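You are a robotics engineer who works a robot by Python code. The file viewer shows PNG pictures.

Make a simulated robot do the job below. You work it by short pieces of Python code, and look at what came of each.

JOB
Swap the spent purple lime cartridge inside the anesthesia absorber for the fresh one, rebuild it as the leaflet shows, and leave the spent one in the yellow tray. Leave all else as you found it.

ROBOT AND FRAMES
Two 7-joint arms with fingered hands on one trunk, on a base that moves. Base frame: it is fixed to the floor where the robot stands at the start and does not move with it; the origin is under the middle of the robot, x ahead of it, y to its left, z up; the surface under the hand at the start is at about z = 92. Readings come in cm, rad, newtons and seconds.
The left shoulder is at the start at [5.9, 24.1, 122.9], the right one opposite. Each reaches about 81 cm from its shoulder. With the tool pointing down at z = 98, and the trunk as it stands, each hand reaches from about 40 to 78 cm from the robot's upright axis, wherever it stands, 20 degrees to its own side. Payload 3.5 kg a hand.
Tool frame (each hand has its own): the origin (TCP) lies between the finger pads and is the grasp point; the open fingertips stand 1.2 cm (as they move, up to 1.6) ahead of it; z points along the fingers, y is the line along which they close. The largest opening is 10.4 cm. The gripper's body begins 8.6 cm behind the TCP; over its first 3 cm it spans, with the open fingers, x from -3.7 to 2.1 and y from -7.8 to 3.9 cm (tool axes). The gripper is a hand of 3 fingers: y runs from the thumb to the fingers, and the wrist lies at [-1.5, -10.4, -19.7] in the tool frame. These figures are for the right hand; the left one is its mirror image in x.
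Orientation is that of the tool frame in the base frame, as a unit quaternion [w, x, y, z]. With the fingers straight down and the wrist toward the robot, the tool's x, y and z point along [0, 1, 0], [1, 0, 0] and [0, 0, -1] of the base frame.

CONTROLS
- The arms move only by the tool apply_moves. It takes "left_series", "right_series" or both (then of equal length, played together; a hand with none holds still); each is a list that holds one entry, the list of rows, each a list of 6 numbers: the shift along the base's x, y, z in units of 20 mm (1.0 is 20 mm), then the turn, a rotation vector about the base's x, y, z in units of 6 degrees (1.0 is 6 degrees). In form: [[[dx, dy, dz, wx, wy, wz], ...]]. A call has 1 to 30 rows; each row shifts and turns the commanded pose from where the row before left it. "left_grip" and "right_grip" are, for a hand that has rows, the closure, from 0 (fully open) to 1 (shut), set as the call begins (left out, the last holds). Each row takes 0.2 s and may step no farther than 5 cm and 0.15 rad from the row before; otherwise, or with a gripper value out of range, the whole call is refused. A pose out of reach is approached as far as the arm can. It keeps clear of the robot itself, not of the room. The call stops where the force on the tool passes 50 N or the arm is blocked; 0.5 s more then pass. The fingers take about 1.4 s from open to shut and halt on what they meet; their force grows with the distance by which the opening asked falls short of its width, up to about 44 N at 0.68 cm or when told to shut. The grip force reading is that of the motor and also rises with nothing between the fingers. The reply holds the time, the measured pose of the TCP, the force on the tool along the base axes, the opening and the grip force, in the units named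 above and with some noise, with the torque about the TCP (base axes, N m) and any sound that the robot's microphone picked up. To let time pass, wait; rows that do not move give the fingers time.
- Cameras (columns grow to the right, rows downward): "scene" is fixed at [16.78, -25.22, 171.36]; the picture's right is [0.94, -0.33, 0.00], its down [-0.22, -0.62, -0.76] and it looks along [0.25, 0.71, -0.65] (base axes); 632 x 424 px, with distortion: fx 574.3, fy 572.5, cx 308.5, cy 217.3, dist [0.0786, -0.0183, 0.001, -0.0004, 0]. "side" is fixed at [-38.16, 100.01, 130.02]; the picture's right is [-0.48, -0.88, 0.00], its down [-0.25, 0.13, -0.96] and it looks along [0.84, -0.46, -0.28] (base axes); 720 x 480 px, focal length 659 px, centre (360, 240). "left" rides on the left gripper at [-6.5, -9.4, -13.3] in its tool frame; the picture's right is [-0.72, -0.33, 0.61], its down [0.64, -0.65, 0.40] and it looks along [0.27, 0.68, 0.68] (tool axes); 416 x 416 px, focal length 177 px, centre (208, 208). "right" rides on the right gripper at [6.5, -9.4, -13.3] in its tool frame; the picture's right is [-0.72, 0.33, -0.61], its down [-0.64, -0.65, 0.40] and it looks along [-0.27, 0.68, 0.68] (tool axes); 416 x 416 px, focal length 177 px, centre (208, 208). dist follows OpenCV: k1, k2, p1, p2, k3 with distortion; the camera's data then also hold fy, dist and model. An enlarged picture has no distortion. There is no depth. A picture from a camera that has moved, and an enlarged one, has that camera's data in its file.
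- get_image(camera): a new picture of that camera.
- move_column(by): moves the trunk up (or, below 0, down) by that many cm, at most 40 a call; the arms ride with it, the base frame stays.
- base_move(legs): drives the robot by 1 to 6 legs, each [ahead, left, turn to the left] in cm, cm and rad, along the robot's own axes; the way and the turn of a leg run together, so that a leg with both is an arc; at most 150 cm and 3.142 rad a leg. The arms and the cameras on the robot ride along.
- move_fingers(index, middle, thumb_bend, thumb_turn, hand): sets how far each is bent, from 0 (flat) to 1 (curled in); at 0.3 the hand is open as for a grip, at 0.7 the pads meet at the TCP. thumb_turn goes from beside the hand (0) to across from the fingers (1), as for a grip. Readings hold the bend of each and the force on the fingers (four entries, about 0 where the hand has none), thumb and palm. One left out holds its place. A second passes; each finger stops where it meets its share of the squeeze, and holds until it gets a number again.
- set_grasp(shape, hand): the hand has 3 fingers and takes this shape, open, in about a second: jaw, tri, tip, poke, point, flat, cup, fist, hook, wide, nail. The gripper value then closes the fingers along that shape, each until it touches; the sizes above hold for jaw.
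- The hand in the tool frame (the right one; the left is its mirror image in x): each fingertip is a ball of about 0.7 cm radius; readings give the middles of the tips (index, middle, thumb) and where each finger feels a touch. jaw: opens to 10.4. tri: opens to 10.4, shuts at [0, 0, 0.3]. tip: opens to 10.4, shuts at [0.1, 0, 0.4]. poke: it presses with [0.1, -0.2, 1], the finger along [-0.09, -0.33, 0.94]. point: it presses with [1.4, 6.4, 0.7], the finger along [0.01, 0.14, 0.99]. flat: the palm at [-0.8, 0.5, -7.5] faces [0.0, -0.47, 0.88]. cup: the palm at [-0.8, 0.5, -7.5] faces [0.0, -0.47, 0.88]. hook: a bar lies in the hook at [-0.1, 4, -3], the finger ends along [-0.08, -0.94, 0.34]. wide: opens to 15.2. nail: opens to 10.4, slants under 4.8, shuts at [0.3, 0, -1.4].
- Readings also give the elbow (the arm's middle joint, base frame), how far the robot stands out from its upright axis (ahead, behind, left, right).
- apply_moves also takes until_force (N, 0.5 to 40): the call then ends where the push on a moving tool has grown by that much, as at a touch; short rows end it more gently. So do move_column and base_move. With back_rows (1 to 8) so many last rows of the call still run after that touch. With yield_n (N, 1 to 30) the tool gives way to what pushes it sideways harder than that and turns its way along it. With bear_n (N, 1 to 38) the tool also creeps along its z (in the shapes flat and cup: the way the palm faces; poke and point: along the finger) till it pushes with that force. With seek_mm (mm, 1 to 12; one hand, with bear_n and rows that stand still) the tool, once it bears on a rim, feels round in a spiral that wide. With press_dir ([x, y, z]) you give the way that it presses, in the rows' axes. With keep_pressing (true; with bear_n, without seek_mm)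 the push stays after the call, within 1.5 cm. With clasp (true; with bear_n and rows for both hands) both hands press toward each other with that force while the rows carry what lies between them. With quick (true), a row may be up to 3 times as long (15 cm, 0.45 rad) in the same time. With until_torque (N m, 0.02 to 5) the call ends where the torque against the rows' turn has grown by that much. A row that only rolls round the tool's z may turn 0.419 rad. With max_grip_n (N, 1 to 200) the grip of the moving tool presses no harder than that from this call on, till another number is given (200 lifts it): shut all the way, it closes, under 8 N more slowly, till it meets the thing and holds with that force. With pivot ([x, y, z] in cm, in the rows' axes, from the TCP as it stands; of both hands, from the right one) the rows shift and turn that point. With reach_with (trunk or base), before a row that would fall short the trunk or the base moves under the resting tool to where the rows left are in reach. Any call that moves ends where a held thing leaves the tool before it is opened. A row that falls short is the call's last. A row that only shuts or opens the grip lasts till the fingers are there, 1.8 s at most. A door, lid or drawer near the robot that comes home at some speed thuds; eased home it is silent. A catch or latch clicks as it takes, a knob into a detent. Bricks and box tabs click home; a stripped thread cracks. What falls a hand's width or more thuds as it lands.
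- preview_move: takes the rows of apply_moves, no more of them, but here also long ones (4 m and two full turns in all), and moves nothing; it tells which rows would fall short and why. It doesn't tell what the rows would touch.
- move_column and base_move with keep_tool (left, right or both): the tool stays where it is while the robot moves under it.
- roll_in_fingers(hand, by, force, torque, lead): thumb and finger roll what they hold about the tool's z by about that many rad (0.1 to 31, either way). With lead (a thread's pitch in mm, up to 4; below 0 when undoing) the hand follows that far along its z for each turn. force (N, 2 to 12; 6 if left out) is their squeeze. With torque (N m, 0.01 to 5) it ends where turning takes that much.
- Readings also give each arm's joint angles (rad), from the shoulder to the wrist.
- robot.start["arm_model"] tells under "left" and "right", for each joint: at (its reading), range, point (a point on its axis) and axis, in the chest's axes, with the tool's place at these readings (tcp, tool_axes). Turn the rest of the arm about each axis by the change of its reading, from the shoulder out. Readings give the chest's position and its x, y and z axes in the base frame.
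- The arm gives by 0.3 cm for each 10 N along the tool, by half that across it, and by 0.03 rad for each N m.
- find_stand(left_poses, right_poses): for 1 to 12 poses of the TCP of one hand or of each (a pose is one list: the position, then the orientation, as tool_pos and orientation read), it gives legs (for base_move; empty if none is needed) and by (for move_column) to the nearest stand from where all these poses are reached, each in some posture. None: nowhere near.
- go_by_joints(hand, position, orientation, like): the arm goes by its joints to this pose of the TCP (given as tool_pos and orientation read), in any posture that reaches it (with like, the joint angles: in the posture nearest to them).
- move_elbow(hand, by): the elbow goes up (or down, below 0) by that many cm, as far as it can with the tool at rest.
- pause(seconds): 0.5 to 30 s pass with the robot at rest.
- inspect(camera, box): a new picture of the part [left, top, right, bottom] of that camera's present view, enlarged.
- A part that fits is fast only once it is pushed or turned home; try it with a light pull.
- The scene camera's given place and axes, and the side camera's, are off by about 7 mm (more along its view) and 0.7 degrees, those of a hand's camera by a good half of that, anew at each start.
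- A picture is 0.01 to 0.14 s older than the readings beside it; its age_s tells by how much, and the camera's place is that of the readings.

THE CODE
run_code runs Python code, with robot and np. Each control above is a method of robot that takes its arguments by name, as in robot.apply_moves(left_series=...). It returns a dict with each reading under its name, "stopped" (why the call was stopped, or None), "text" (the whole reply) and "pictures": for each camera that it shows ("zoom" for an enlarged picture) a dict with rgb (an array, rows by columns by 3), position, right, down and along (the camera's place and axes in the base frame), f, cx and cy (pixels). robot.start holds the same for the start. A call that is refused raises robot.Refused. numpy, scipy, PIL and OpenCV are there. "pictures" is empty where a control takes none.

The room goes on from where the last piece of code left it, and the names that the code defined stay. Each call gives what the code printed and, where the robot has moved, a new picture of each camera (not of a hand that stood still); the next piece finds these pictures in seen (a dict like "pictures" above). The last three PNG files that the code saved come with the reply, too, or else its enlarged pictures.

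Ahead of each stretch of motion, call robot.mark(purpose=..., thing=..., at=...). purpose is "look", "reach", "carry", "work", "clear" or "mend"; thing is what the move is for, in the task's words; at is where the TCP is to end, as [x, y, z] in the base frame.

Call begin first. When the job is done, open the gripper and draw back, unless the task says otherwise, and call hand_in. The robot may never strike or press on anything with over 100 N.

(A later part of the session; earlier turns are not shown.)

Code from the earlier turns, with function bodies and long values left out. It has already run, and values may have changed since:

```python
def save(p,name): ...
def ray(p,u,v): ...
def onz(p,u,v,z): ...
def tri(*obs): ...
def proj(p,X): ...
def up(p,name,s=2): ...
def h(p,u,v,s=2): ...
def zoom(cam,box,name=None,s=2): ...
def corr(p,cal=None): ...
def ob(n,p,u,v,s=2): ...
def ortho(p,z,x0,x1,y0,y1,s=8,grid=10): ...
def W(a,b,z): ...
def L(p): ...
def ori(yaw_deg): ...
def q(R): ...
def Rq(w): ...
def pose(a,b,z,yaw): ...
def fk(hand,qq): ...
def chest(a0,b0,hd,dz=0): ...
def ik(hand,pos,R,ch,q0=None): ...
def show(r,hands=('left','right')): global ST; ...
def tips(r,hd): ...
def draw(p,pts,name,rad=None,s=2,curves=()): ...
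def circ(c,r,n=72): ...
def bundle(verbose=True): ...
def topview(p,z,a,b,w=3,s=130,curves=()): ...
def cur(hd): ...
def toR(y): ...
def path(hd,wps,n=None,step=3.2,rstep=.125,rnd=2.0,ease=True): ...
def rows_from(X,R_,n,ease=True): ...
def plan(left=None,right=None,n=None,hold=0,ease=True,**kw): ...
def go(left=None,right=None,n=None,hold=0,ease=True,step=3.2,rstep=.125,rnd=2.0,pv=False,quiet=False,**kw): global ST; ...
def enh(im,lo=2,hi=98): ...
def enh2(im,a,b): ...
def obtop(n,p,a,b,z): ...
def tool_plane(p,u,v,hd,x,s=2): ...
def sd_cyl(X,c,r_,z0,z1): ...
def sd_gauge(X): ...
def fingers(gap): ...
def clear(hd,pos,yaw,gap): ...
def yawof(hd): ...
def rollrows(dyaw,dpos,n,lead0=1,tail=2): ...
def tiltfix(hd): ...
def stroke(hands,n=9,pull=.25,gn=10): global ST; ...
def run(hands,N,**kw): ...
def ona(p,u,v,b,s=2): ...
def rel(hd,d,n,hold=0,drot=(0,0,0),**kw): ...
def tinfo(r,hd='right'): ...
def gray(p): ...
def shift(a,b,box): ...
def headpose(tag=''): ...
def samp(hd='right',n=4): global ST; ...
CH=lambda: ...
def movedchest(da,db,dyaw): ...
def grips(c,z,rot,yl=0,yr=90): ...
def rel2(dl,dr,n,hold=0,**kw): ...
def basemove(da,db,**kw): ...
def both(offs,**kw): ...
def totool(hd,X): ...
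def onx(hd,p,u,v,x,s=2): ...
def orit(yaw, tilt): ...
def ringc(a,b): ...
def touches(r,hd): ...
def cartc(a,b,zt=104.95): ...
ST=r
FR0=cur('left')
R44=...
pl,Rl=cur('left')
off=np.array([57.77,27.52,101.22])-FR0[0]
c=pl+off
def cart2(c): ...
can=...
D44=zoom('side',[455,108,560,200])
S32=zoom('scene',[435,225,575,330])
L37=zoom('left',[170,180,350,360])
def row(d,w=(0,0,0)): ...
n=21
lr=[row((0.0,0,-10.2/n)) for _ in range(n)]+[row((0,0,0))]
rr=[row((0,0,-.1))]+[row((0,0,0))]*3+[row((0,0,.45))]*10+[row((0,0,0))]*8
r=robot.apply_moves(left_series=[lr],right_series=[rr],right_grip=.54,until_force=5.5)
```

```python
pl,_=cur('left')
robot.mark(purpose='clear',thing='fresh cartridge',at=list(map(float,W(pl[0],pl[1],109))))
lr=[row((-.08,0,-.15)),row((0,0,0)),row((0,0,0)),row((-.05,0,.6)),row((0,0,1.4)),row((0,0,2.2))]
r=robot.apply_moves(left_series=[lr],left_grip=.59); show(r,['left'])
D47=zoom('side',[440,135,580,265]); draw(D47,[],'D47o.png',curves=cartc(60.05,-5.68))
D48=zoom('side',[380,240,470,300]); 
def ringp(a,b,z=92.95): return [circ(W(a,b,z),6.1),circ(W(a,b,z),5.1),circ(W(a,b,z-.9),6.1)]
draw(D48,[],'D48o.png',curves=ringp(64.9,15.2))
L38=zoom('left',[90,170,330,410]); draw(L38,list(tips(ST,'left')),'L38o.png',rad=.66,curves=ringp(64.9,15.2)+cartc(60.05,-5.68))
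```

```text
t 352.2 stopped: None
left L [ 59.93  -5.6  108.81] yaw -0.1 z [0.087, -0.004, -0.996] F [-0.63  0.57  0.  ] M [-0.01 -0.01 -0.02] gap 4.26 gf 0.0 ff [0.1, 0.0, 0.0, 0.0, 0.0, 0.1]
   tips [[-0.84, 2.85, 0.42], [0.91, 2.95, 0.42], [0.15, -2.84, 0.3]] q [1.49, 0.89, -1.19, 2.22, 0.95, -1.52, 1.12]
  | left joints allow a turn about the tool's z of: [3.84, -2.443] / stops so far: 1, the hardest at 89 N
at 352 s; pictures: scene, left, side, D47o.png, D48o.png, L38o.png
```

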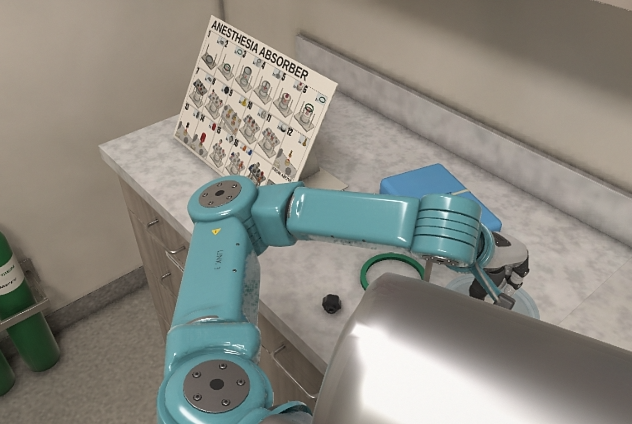

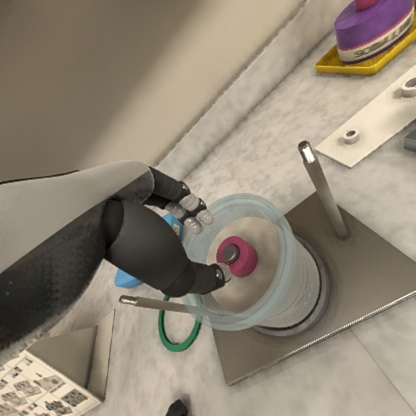

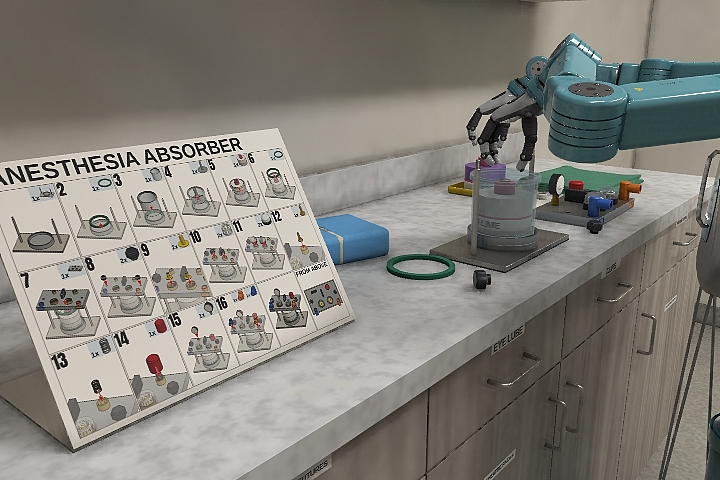

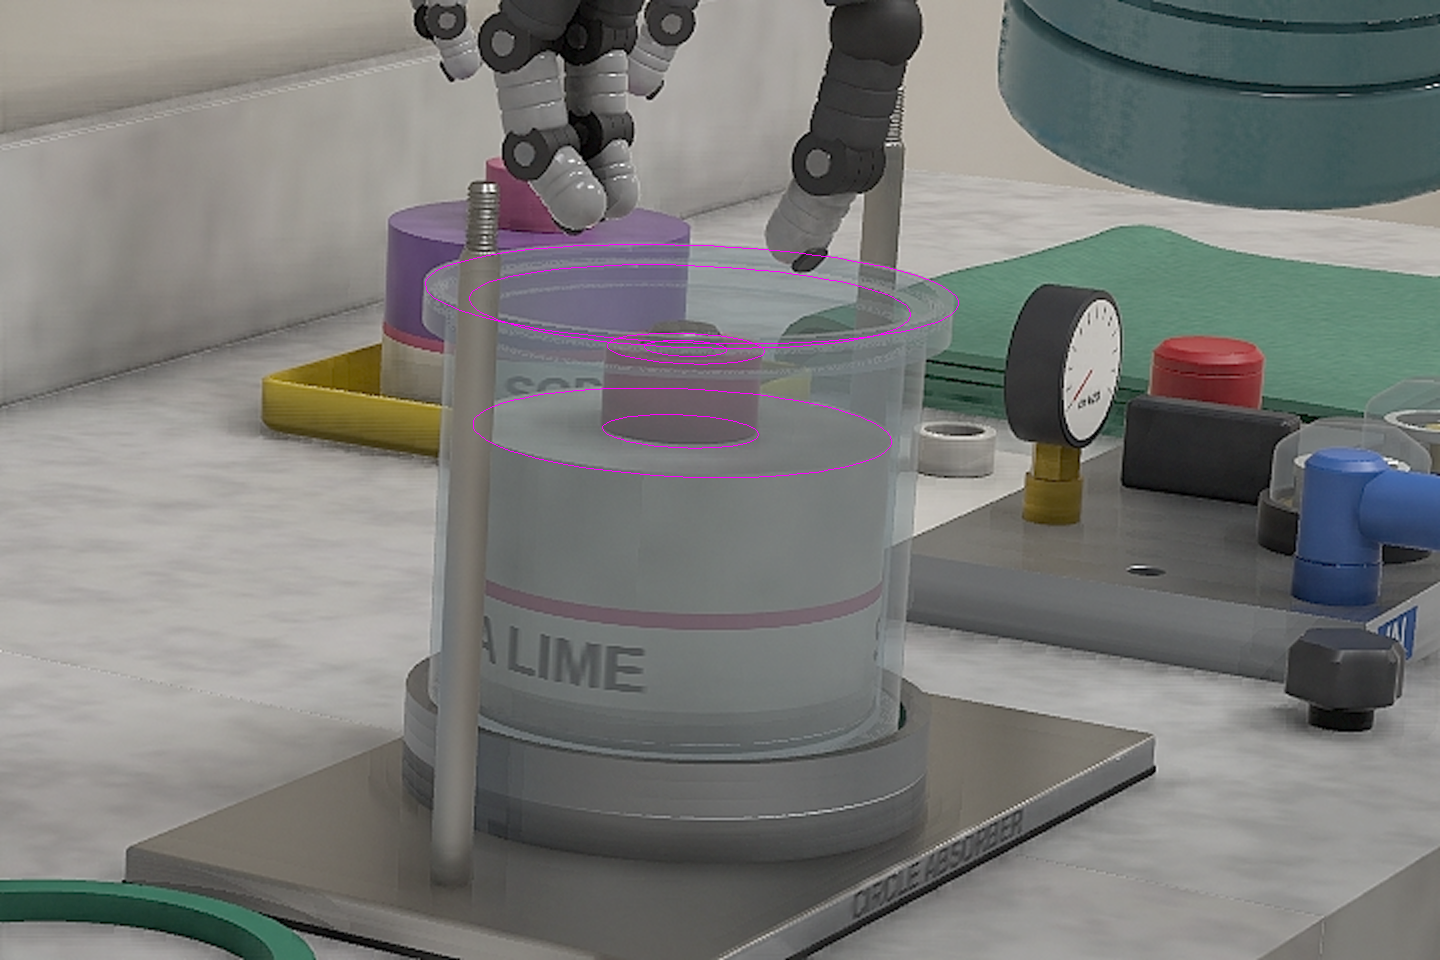

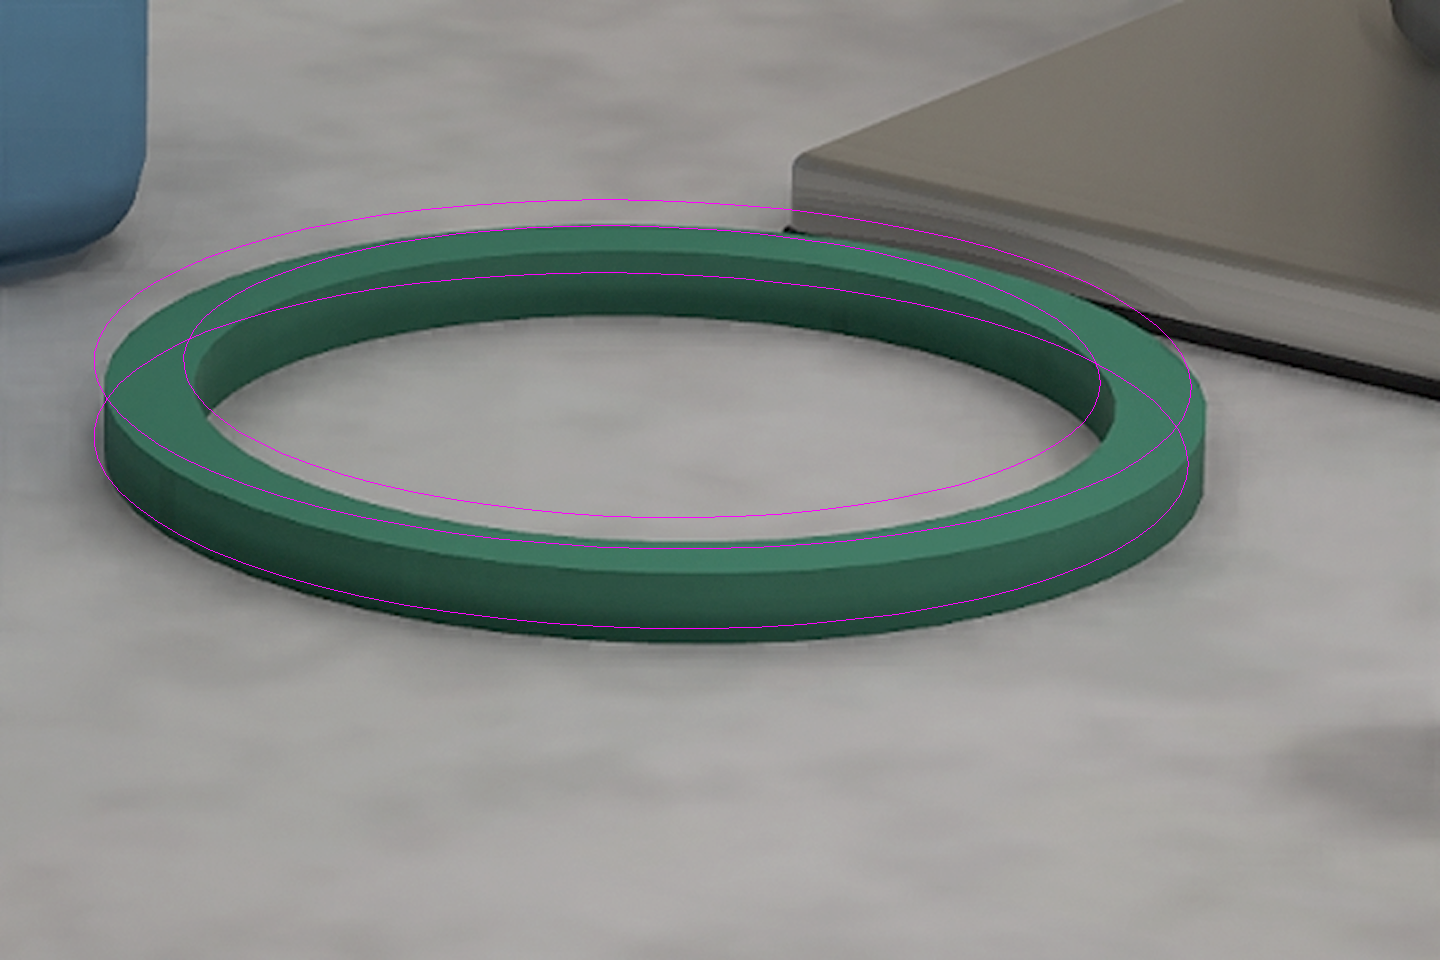

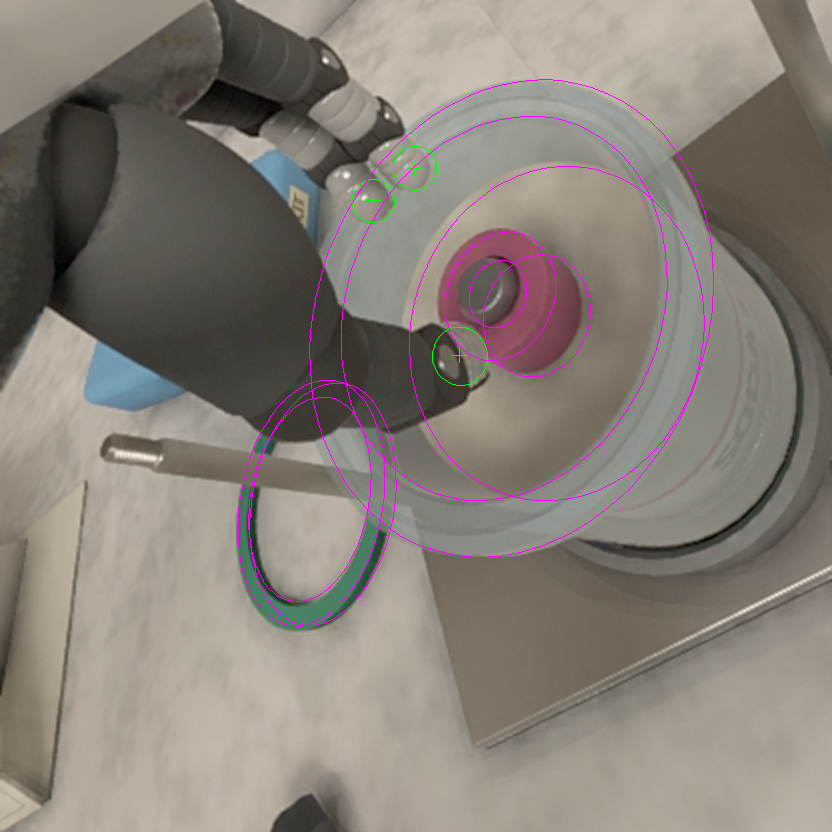

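```python
robot.mark(purpose='reach',thing='top gasket',at=list(map(float,W(59.4,15.2,93.3))))
pl,_=cur('left'); pr_,_=cur('right')
wl=[(pl[0],pl[1]+1,113.5),(59.4,14.5,113.5,orit(0,1)),(59.4,15.2,94.6)]
wr=[(pr_[0]-3,pr_[1],107),(66,-49.3,106.5,ori(72)),(63.42,-49.33,104,ori(75))]
r=go(left=wl,right=wr,pv=True,rnd=2.5)
if 'every row is in reach' in r['text']:
    r=go(left=wl,right=wr,rnd=2.5,hold=1,left_grip=.78)
    D49=zoom('side',[380,230,470,290]); draw(D49,list(tips(ST,'left')),'D49o.png',rad=.66,curves=ringp(64.75,15.15,92.8))
    L39=zoom('left',[120,130,280,290]); draw(L39,list(tips(ST,'left')),'L39o.png',rad=.66,curves=ringp(64.75,15.15,92.8))
```

```text
15 rows; every row is in reach
left fingertips at the last pose, as now bent (base frame): [[52.6, 36.1, 94.1], [52.1, 37.8, 94.1], [47.0, 34.9, 94.3]]
right fingertips at the last pose, as now bent (base frame): [[75.8, -19.7, 103.6], [77.6, -19.5, 103.6], [77.5, -25.8, 103.7]]
t 356.4 stopped: None
left L [59.53 15.26 94.53] yaw -0.0 z [-0.017, 0.0, -1.0] F [-0.09  0.04 -0.1 ] M [ 0.   -0.02  0.02] gap 2.26 gf 0.0 ff [0.1, 0.1, 0.1, 0.1, 0.0, 0.0]
   tips [[-0.85, 1.79, 0.42], [0.9, 2.0, 0.4], [0.02, -1.98, 0.26]] q [1.17, 1.32, -1.26, 1.86, 1.08, -0.87, 0.56]
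right L [ 63.43 -49.36 103.82] yaw 74.9 z [0.005, 0.003, -1.0] F [-0.02  0.22  0.2 ] M [-0.02  0.03 -0.05] gap 4.6 gf 0.0 ff [0.1, 0.0, 0.0, 0.0, 0.0, 0.1]
   tips [[0.92, 3.09, 0.46], [-0.96, 3.18, 0.39], [-0.16, -3.21, 0.27]] q [1.47, 1.18, -1.28, 1.83, 1.87, -1.13, -0.61]
  | left joints allow a turn about the tool's z of: [2.967, -2.793] / right joints allow a turn about the tool's z of: [3.142, -2.618] / stops so far: 1, the hardest at 89 N
at 356 s; pictures: scene, right, left, side, D49o.png, L39o.png
```

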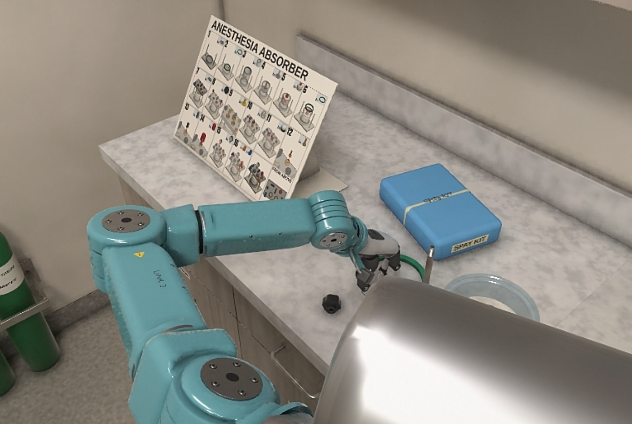

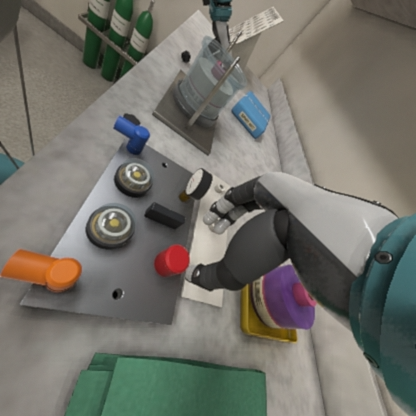

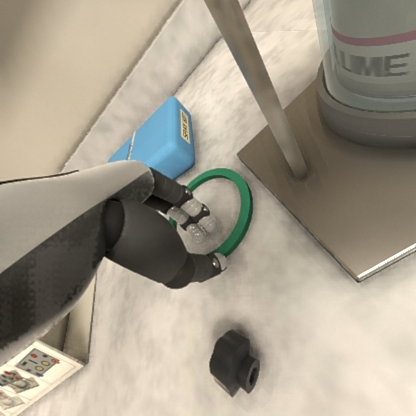

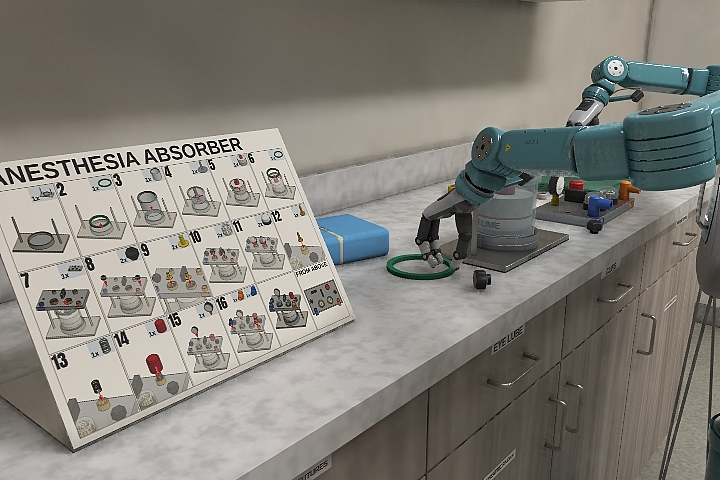

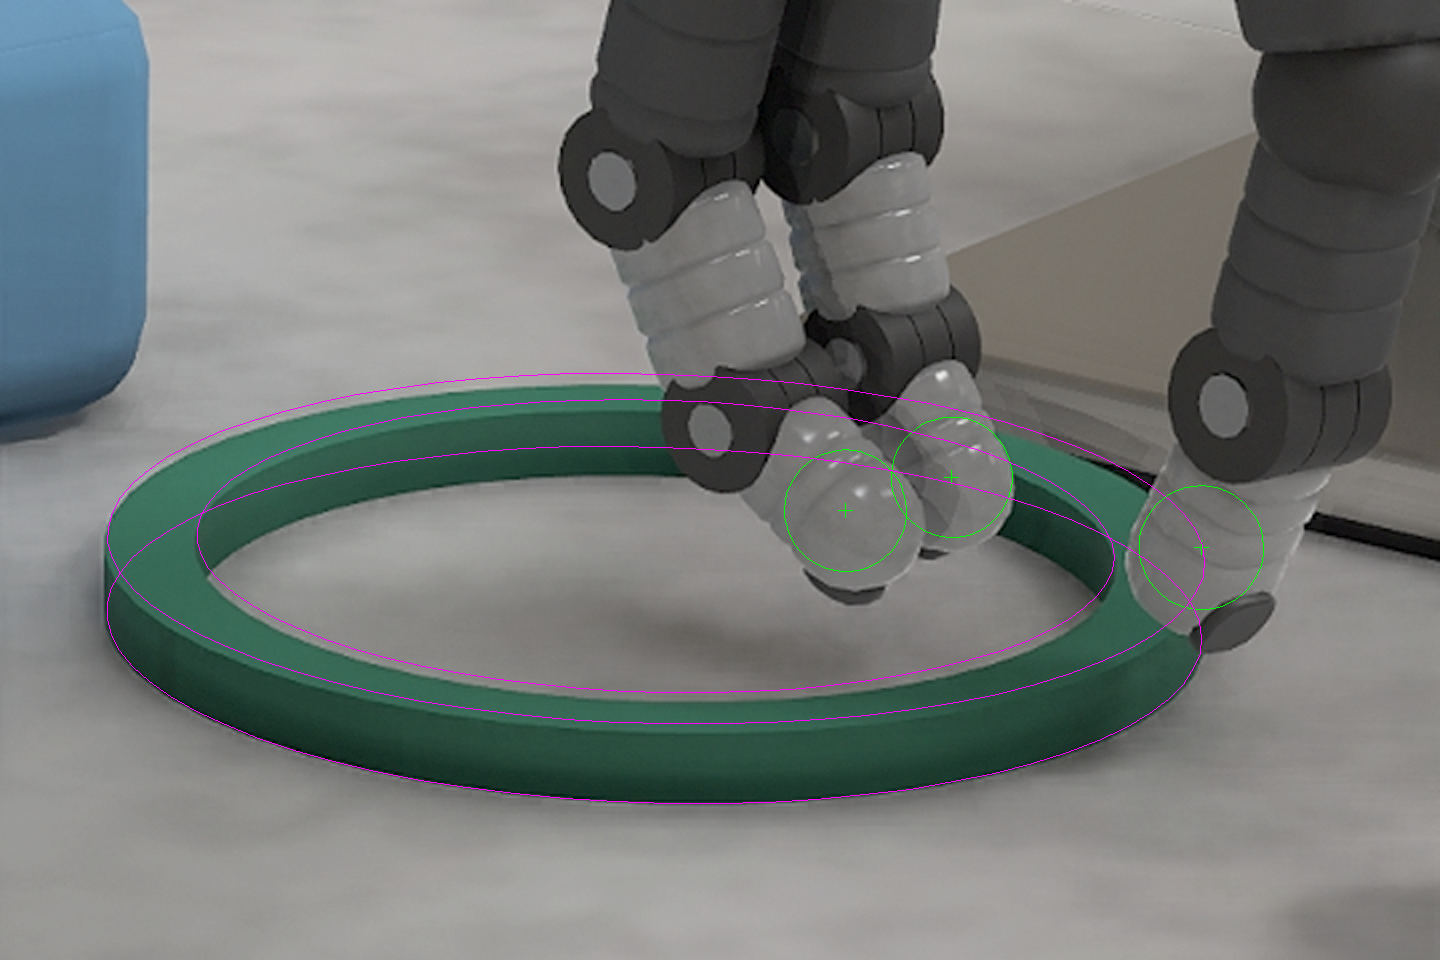

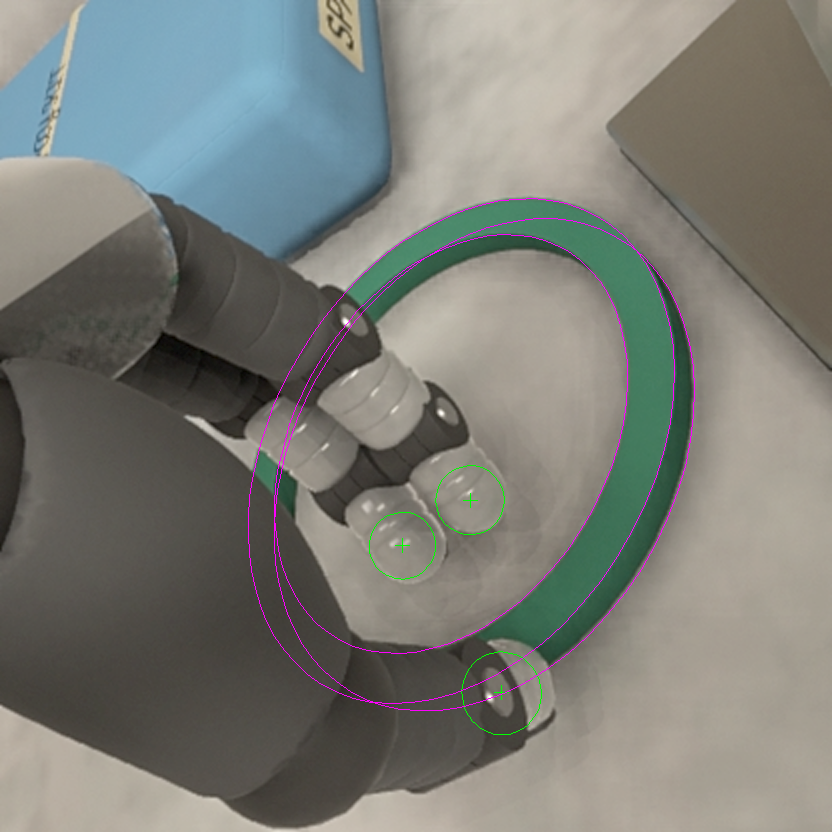

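```python
pl,_=cur('left')
r=rel('left',np.array([59.33,15.15,93.3])-pl,3,hold=0,left_grip=.83)
r=rel('left',(0,0,0),1,hold=3,left_grip=1,max_grip_n=6)
tinfo(r,'left'); print(touches(r,'left')); print([L(t) for t in tips(ST,'left')])
D50=zoom('side',[380,230,470,290]); draw(D50,[],'D50o.png',curves=ringp(64.75,15.15,92.8))
L40=zoom('left',[120,130,280,290]); draw(L40,list(tips(ST,'left')),'L40o.png',rad=.66,curves=ringp(64.75,15.15,92.8))
```

```text
t 357.5 stopped: None
left L [59.27 14.99 93.32] yaw -0.0 z [-0.017, 0.0, -1.0] F [-0.52 -0.23 -1.1 ] M [-0.    0.02 -0.03] gap 1.87 gf 0.0 ff [0.0, 0.0, 0.1, 0.0, 0.0, 0.1]
   tips [[-0.87, 1.56, 0.28], [0.9, 1.66, 0.38], [-0.02, -1.63, 0.32]] q [1.14, 1.32, -1.27, 1.86, 1.05, -0.84, 0.57]
  | left joints allow a turn about the tool's z of: [2.967, -2.793] / stops so far: 1, the hardest at 89 N
t 359.0 stopped: None
left L [59.27 15.   93.37] yaw -0.0 z [-0.017, 0.0, -1.0] F [ 0.19 -0.07  0.9 ] M [ 0.01 -0.04  0.  ] gap 0.38 gf 6.3 ff [2.8, 3.2, 0.0, 0.0, 5.5, 0.0]
   tips [[-0.95, 0.99, 0.39], [0.87, 0.95, 0.4], [-0.01, -1.14, 0.28]] q [1.14, 1.32, -1.27, 1.86, 1.05, -0.84, 0.57]
  | left joints allow a turn about the tool's z of: [2.967, -2.793] / stops so far: 1, the hardest at 89 N
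   mean [-0.17 -0.24  0.8 ]
   touch-centre [[-0.07, -0.5, 0.08], [0.14, -0.42, 0.12], [-0.05, 0.61, 0.17]]
[array([59.75, 13.98, 92.89]), array([59.79, 16.01, 92.84]), array([58.73, 14.94, 92.93])]
[array([60.26, 14.05, 92.96]), array([60.22, 15.87, 92.95]), array([58.13, 14.99, 93.11])]
at 359 s; pictures: scene, left, side, D50o.png, L40o.png
```

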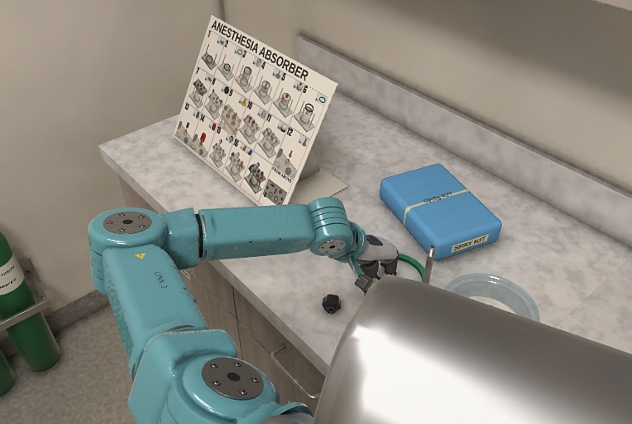

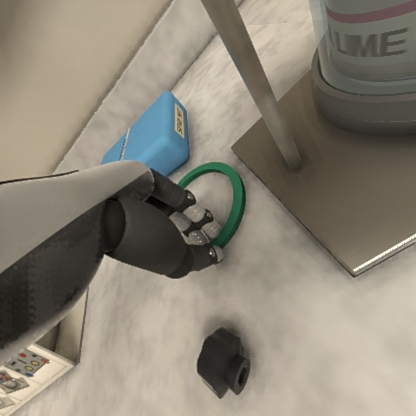

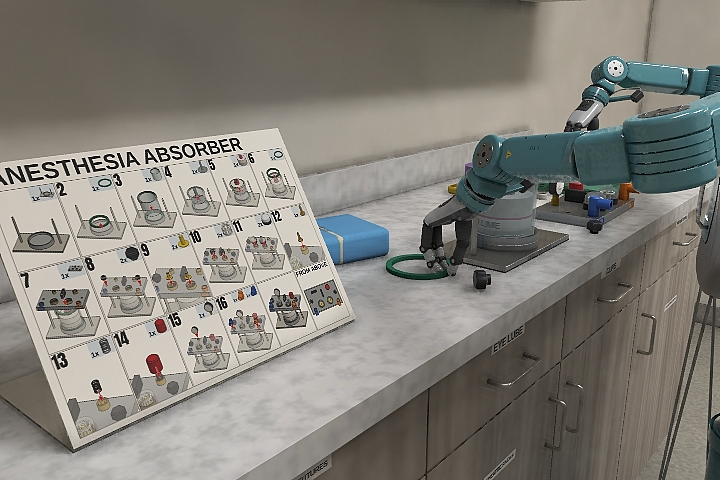

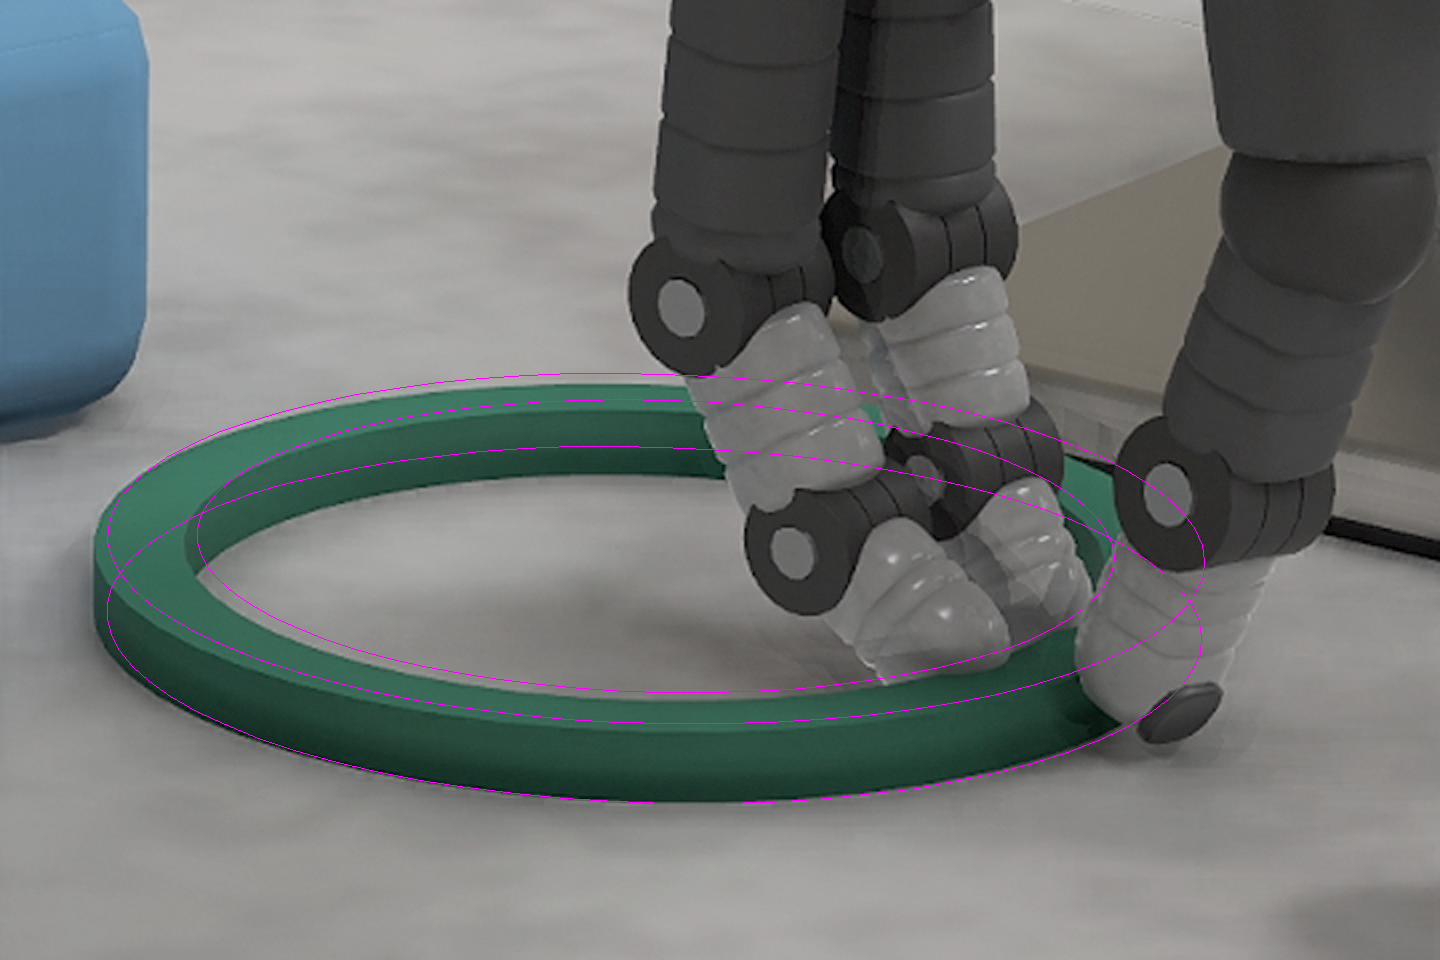

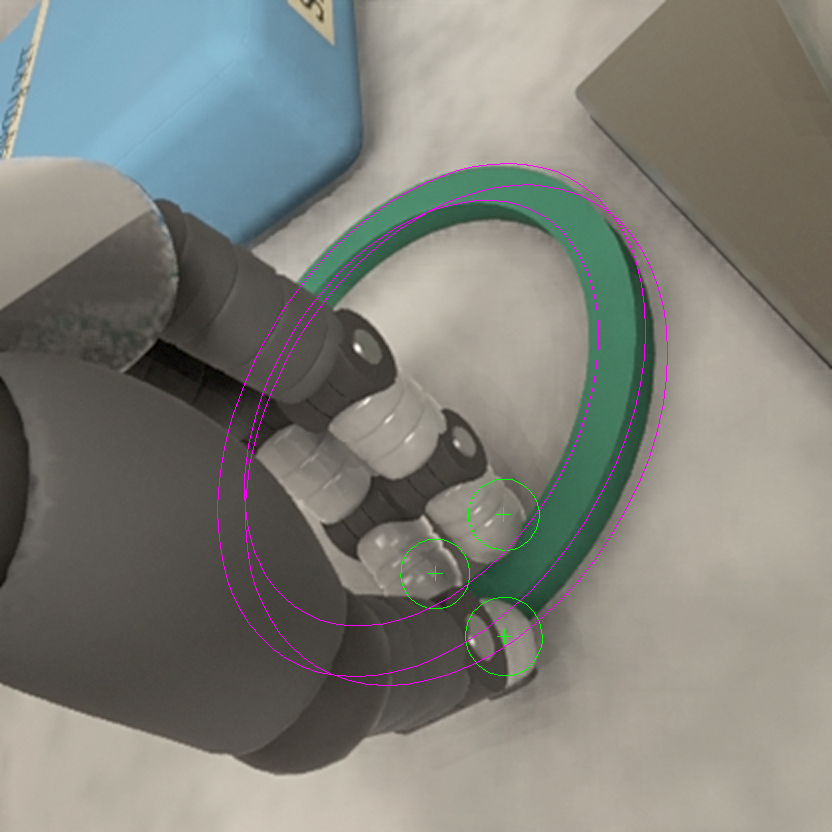

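```python
GK2=cur('left')
robot.mark(purpose='carry',thing='top gasket',at=list(map(float,W(54.52,-5.8,107.4))))
r=robot.apply_moves(left_series=[[row((0,0,.5)),row((0,0,1.)),row((0,0,1.5))]]); show(r,['left']); tinfo(r,'left')
if not r['stopped'] and r['left_finger_gap']>0.25 and r['left_finger forces'][4]>3:
    pl,_=cur('left')
    r=go(left=[(pl[0],pl[1],113.8),(54.52,-5.8,113.8),(54.52,-5.8,108.5)],step=2.8,rnd=2.0,hold=1); tinfo(r,'left')
    D51=zoom('side',[465,135,565,202],'D51.png',2)
    L41=zoom('left',[130,130,290,290],'L41.png')
    S33=zoom('scene',[430,250,550,330],'S33.png')
```

```text
t 360.1 stopped: None
left L [59.24 15.14 96.25] yaw -0.0 z [-0.017, 0.0, -1.0] F [0.48 1.21 0.3 ] M [-0.02 -0.01  0.04] gap 0.35 gf 6.2 ff [0.1, 0.1, 0.0, 0.0, 0.0, 0.0]
   tips [[-0.83, 0.72, 0.26], [0.86, 0.68, 0.35], [-0.13, -0.42, 0.07]] q [1.19, 1.34, -1.23, 1.89, 1.12, -0.92, 0.54]
  | left joints allow a turn about the tool's z of: [2.967, -2.793] / stops so far: 1, the hardest at 89 N
   touch-centre [None, None, None]
at 360 s; pictures: scene, left, side
```

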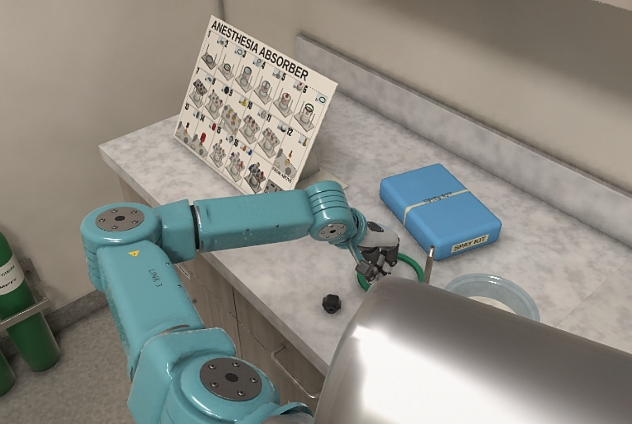

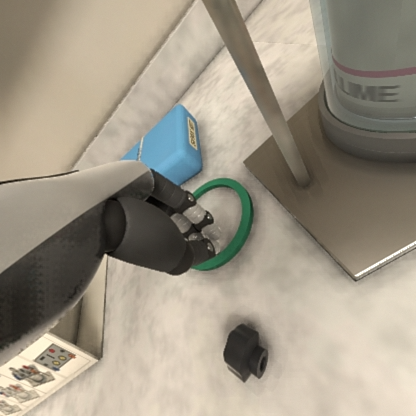

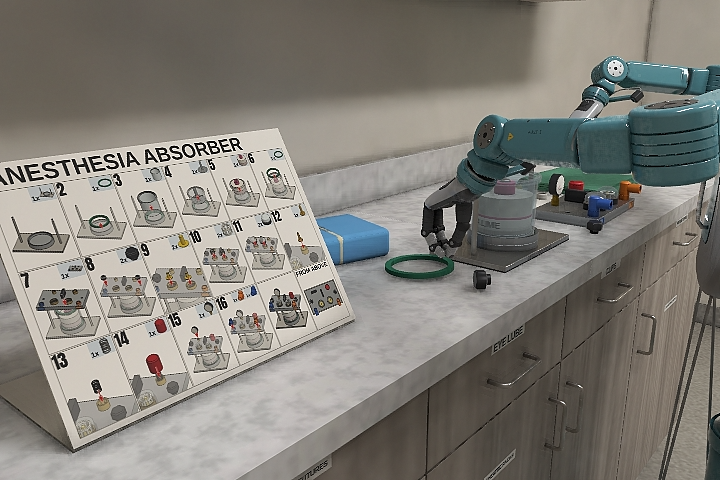

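```python
print(r['text'][-600:])
D52=zoom('side',[380,230,470,290]); draw(D52,list(tips(ST,'left')),'D52o.png',rad=.66,curves=ringp(64.87,15.17,92.8))
L42=zoom('left',[140,150,300,310]); draw(L42,list(tips(ST,'left')),'L42o.png',rad=.66,curves=ringp(64.87,15.17,92.8))
```

```text
0]
right_finger forces: [0.0, 0.0, 0.0, 0.1, 0.0, 0.0]
right_fingertips: [[0.92, 3.09, 0.46], [-0.96, 3.18, 0.39], [-0.16, -3.21, 0.27]]
right_joint angles: [1.466, 1.175, -1.285, 1.833, 1.868, -1.126, -0.607]
right_elbow: [65.4, -56.74, 121.09]
left joints allow a turn about the tool's z of: [2.967, -2.793]
trunk travel left (down, up): [-32.8, 42.6]
robot x, y, heading: [23.94, -21.79, 0.495]
stands out: [54.8, 24.0, 59.4, 57.7]
chest position: [27.34, -19.62, 123.26]
chest axes: [[0.8758, 0.4704, -0.1077], [-0.4732, 0.881, 0.0], [0.0948, 0.0509, 0.9942]]
stops so far: 1, the hardest at 89 N
at 360 s; pictures: D52o.png, L42o.png
```

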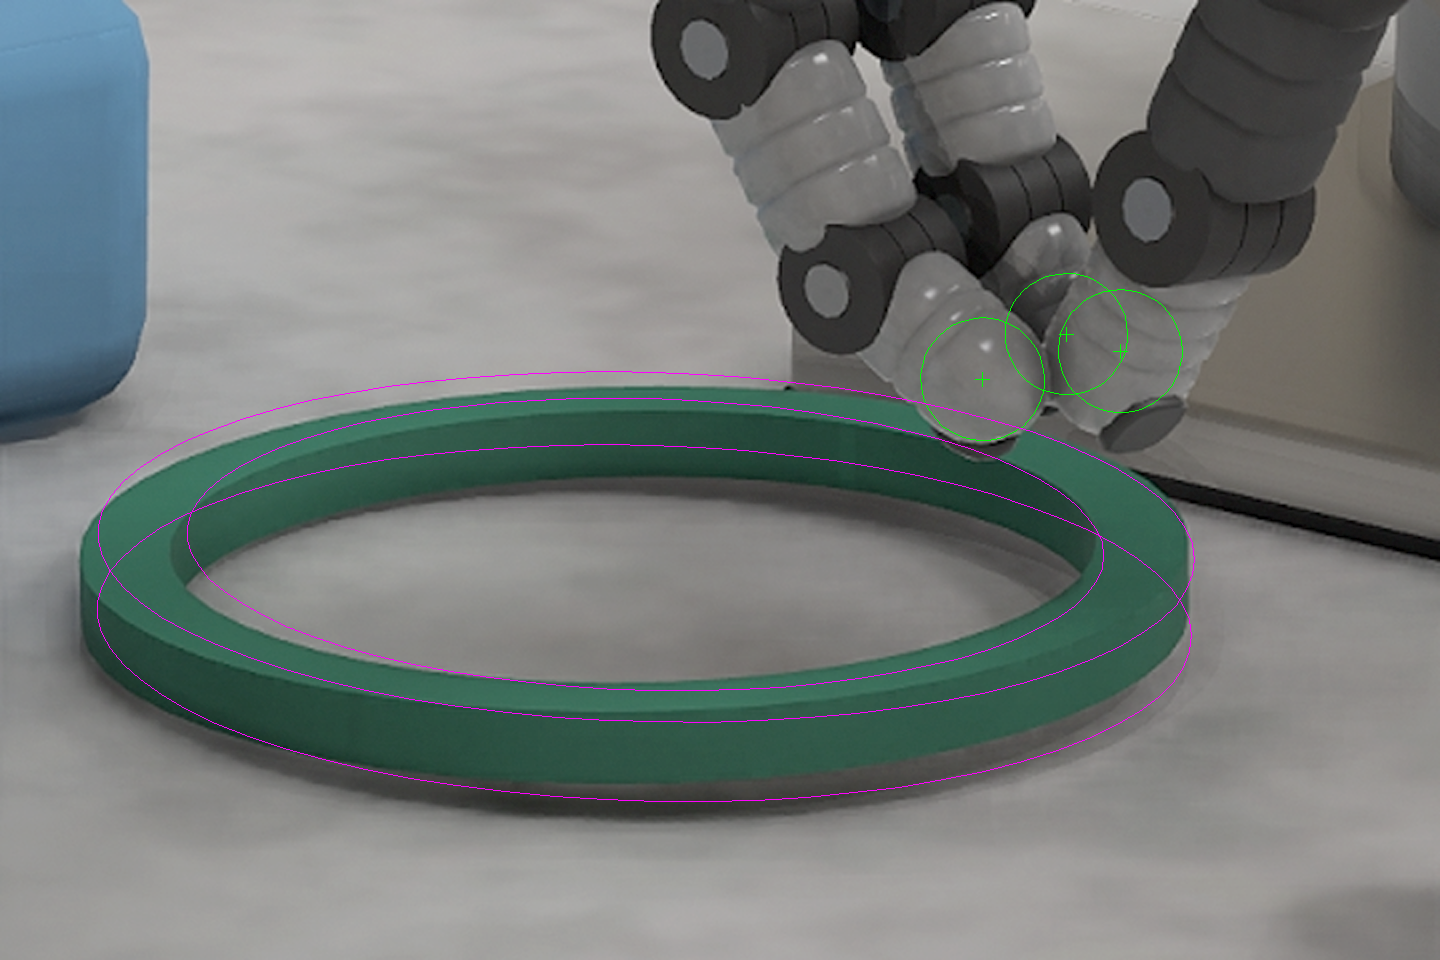

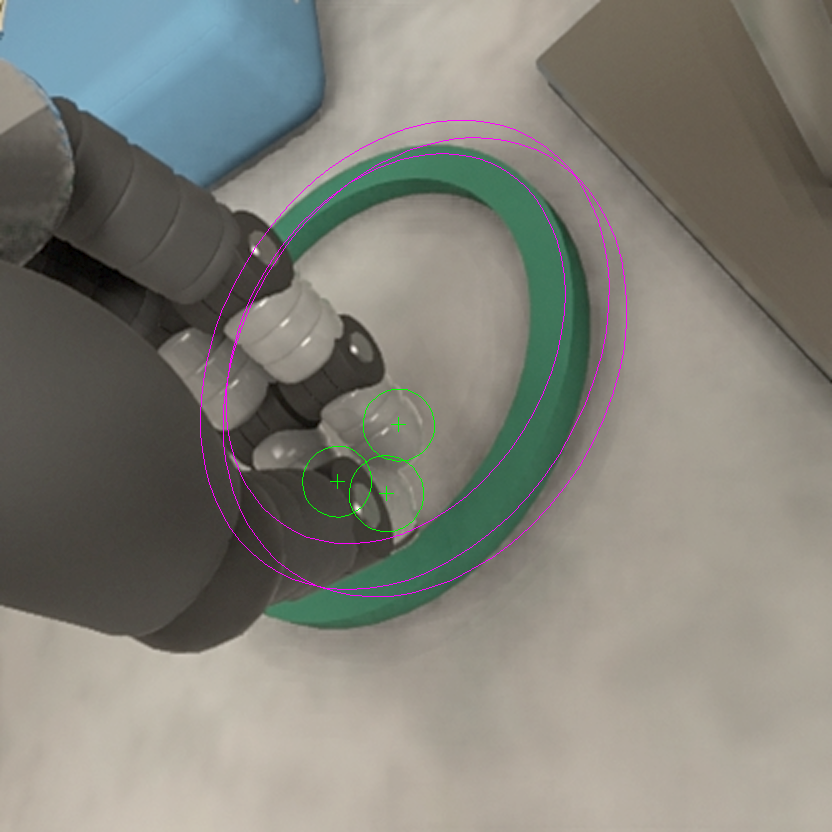

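```python
r=robot.pause(seconds=.5); ST=r; print(r['clock'],[l for l in r['text'].split('\n') if 'sound' in l or 'hear' in l])
D53=zoom('side',[380,230,470,290]); draw(D53,list(tips(ST,'left')),'D53o.png',rad=.66,curves=ringp(64.87,15.17,92.8))
L43=zoom('left',[140,150,300,310]); draw(L43,list(tips(ST,'left')),'L43o.png',rad=.66,curves=ringp(64.87,15.17,92.8))
```

```text
360.7 []
at 361 s; pictures: scene, left, side, D53o.png, L43o.png
```

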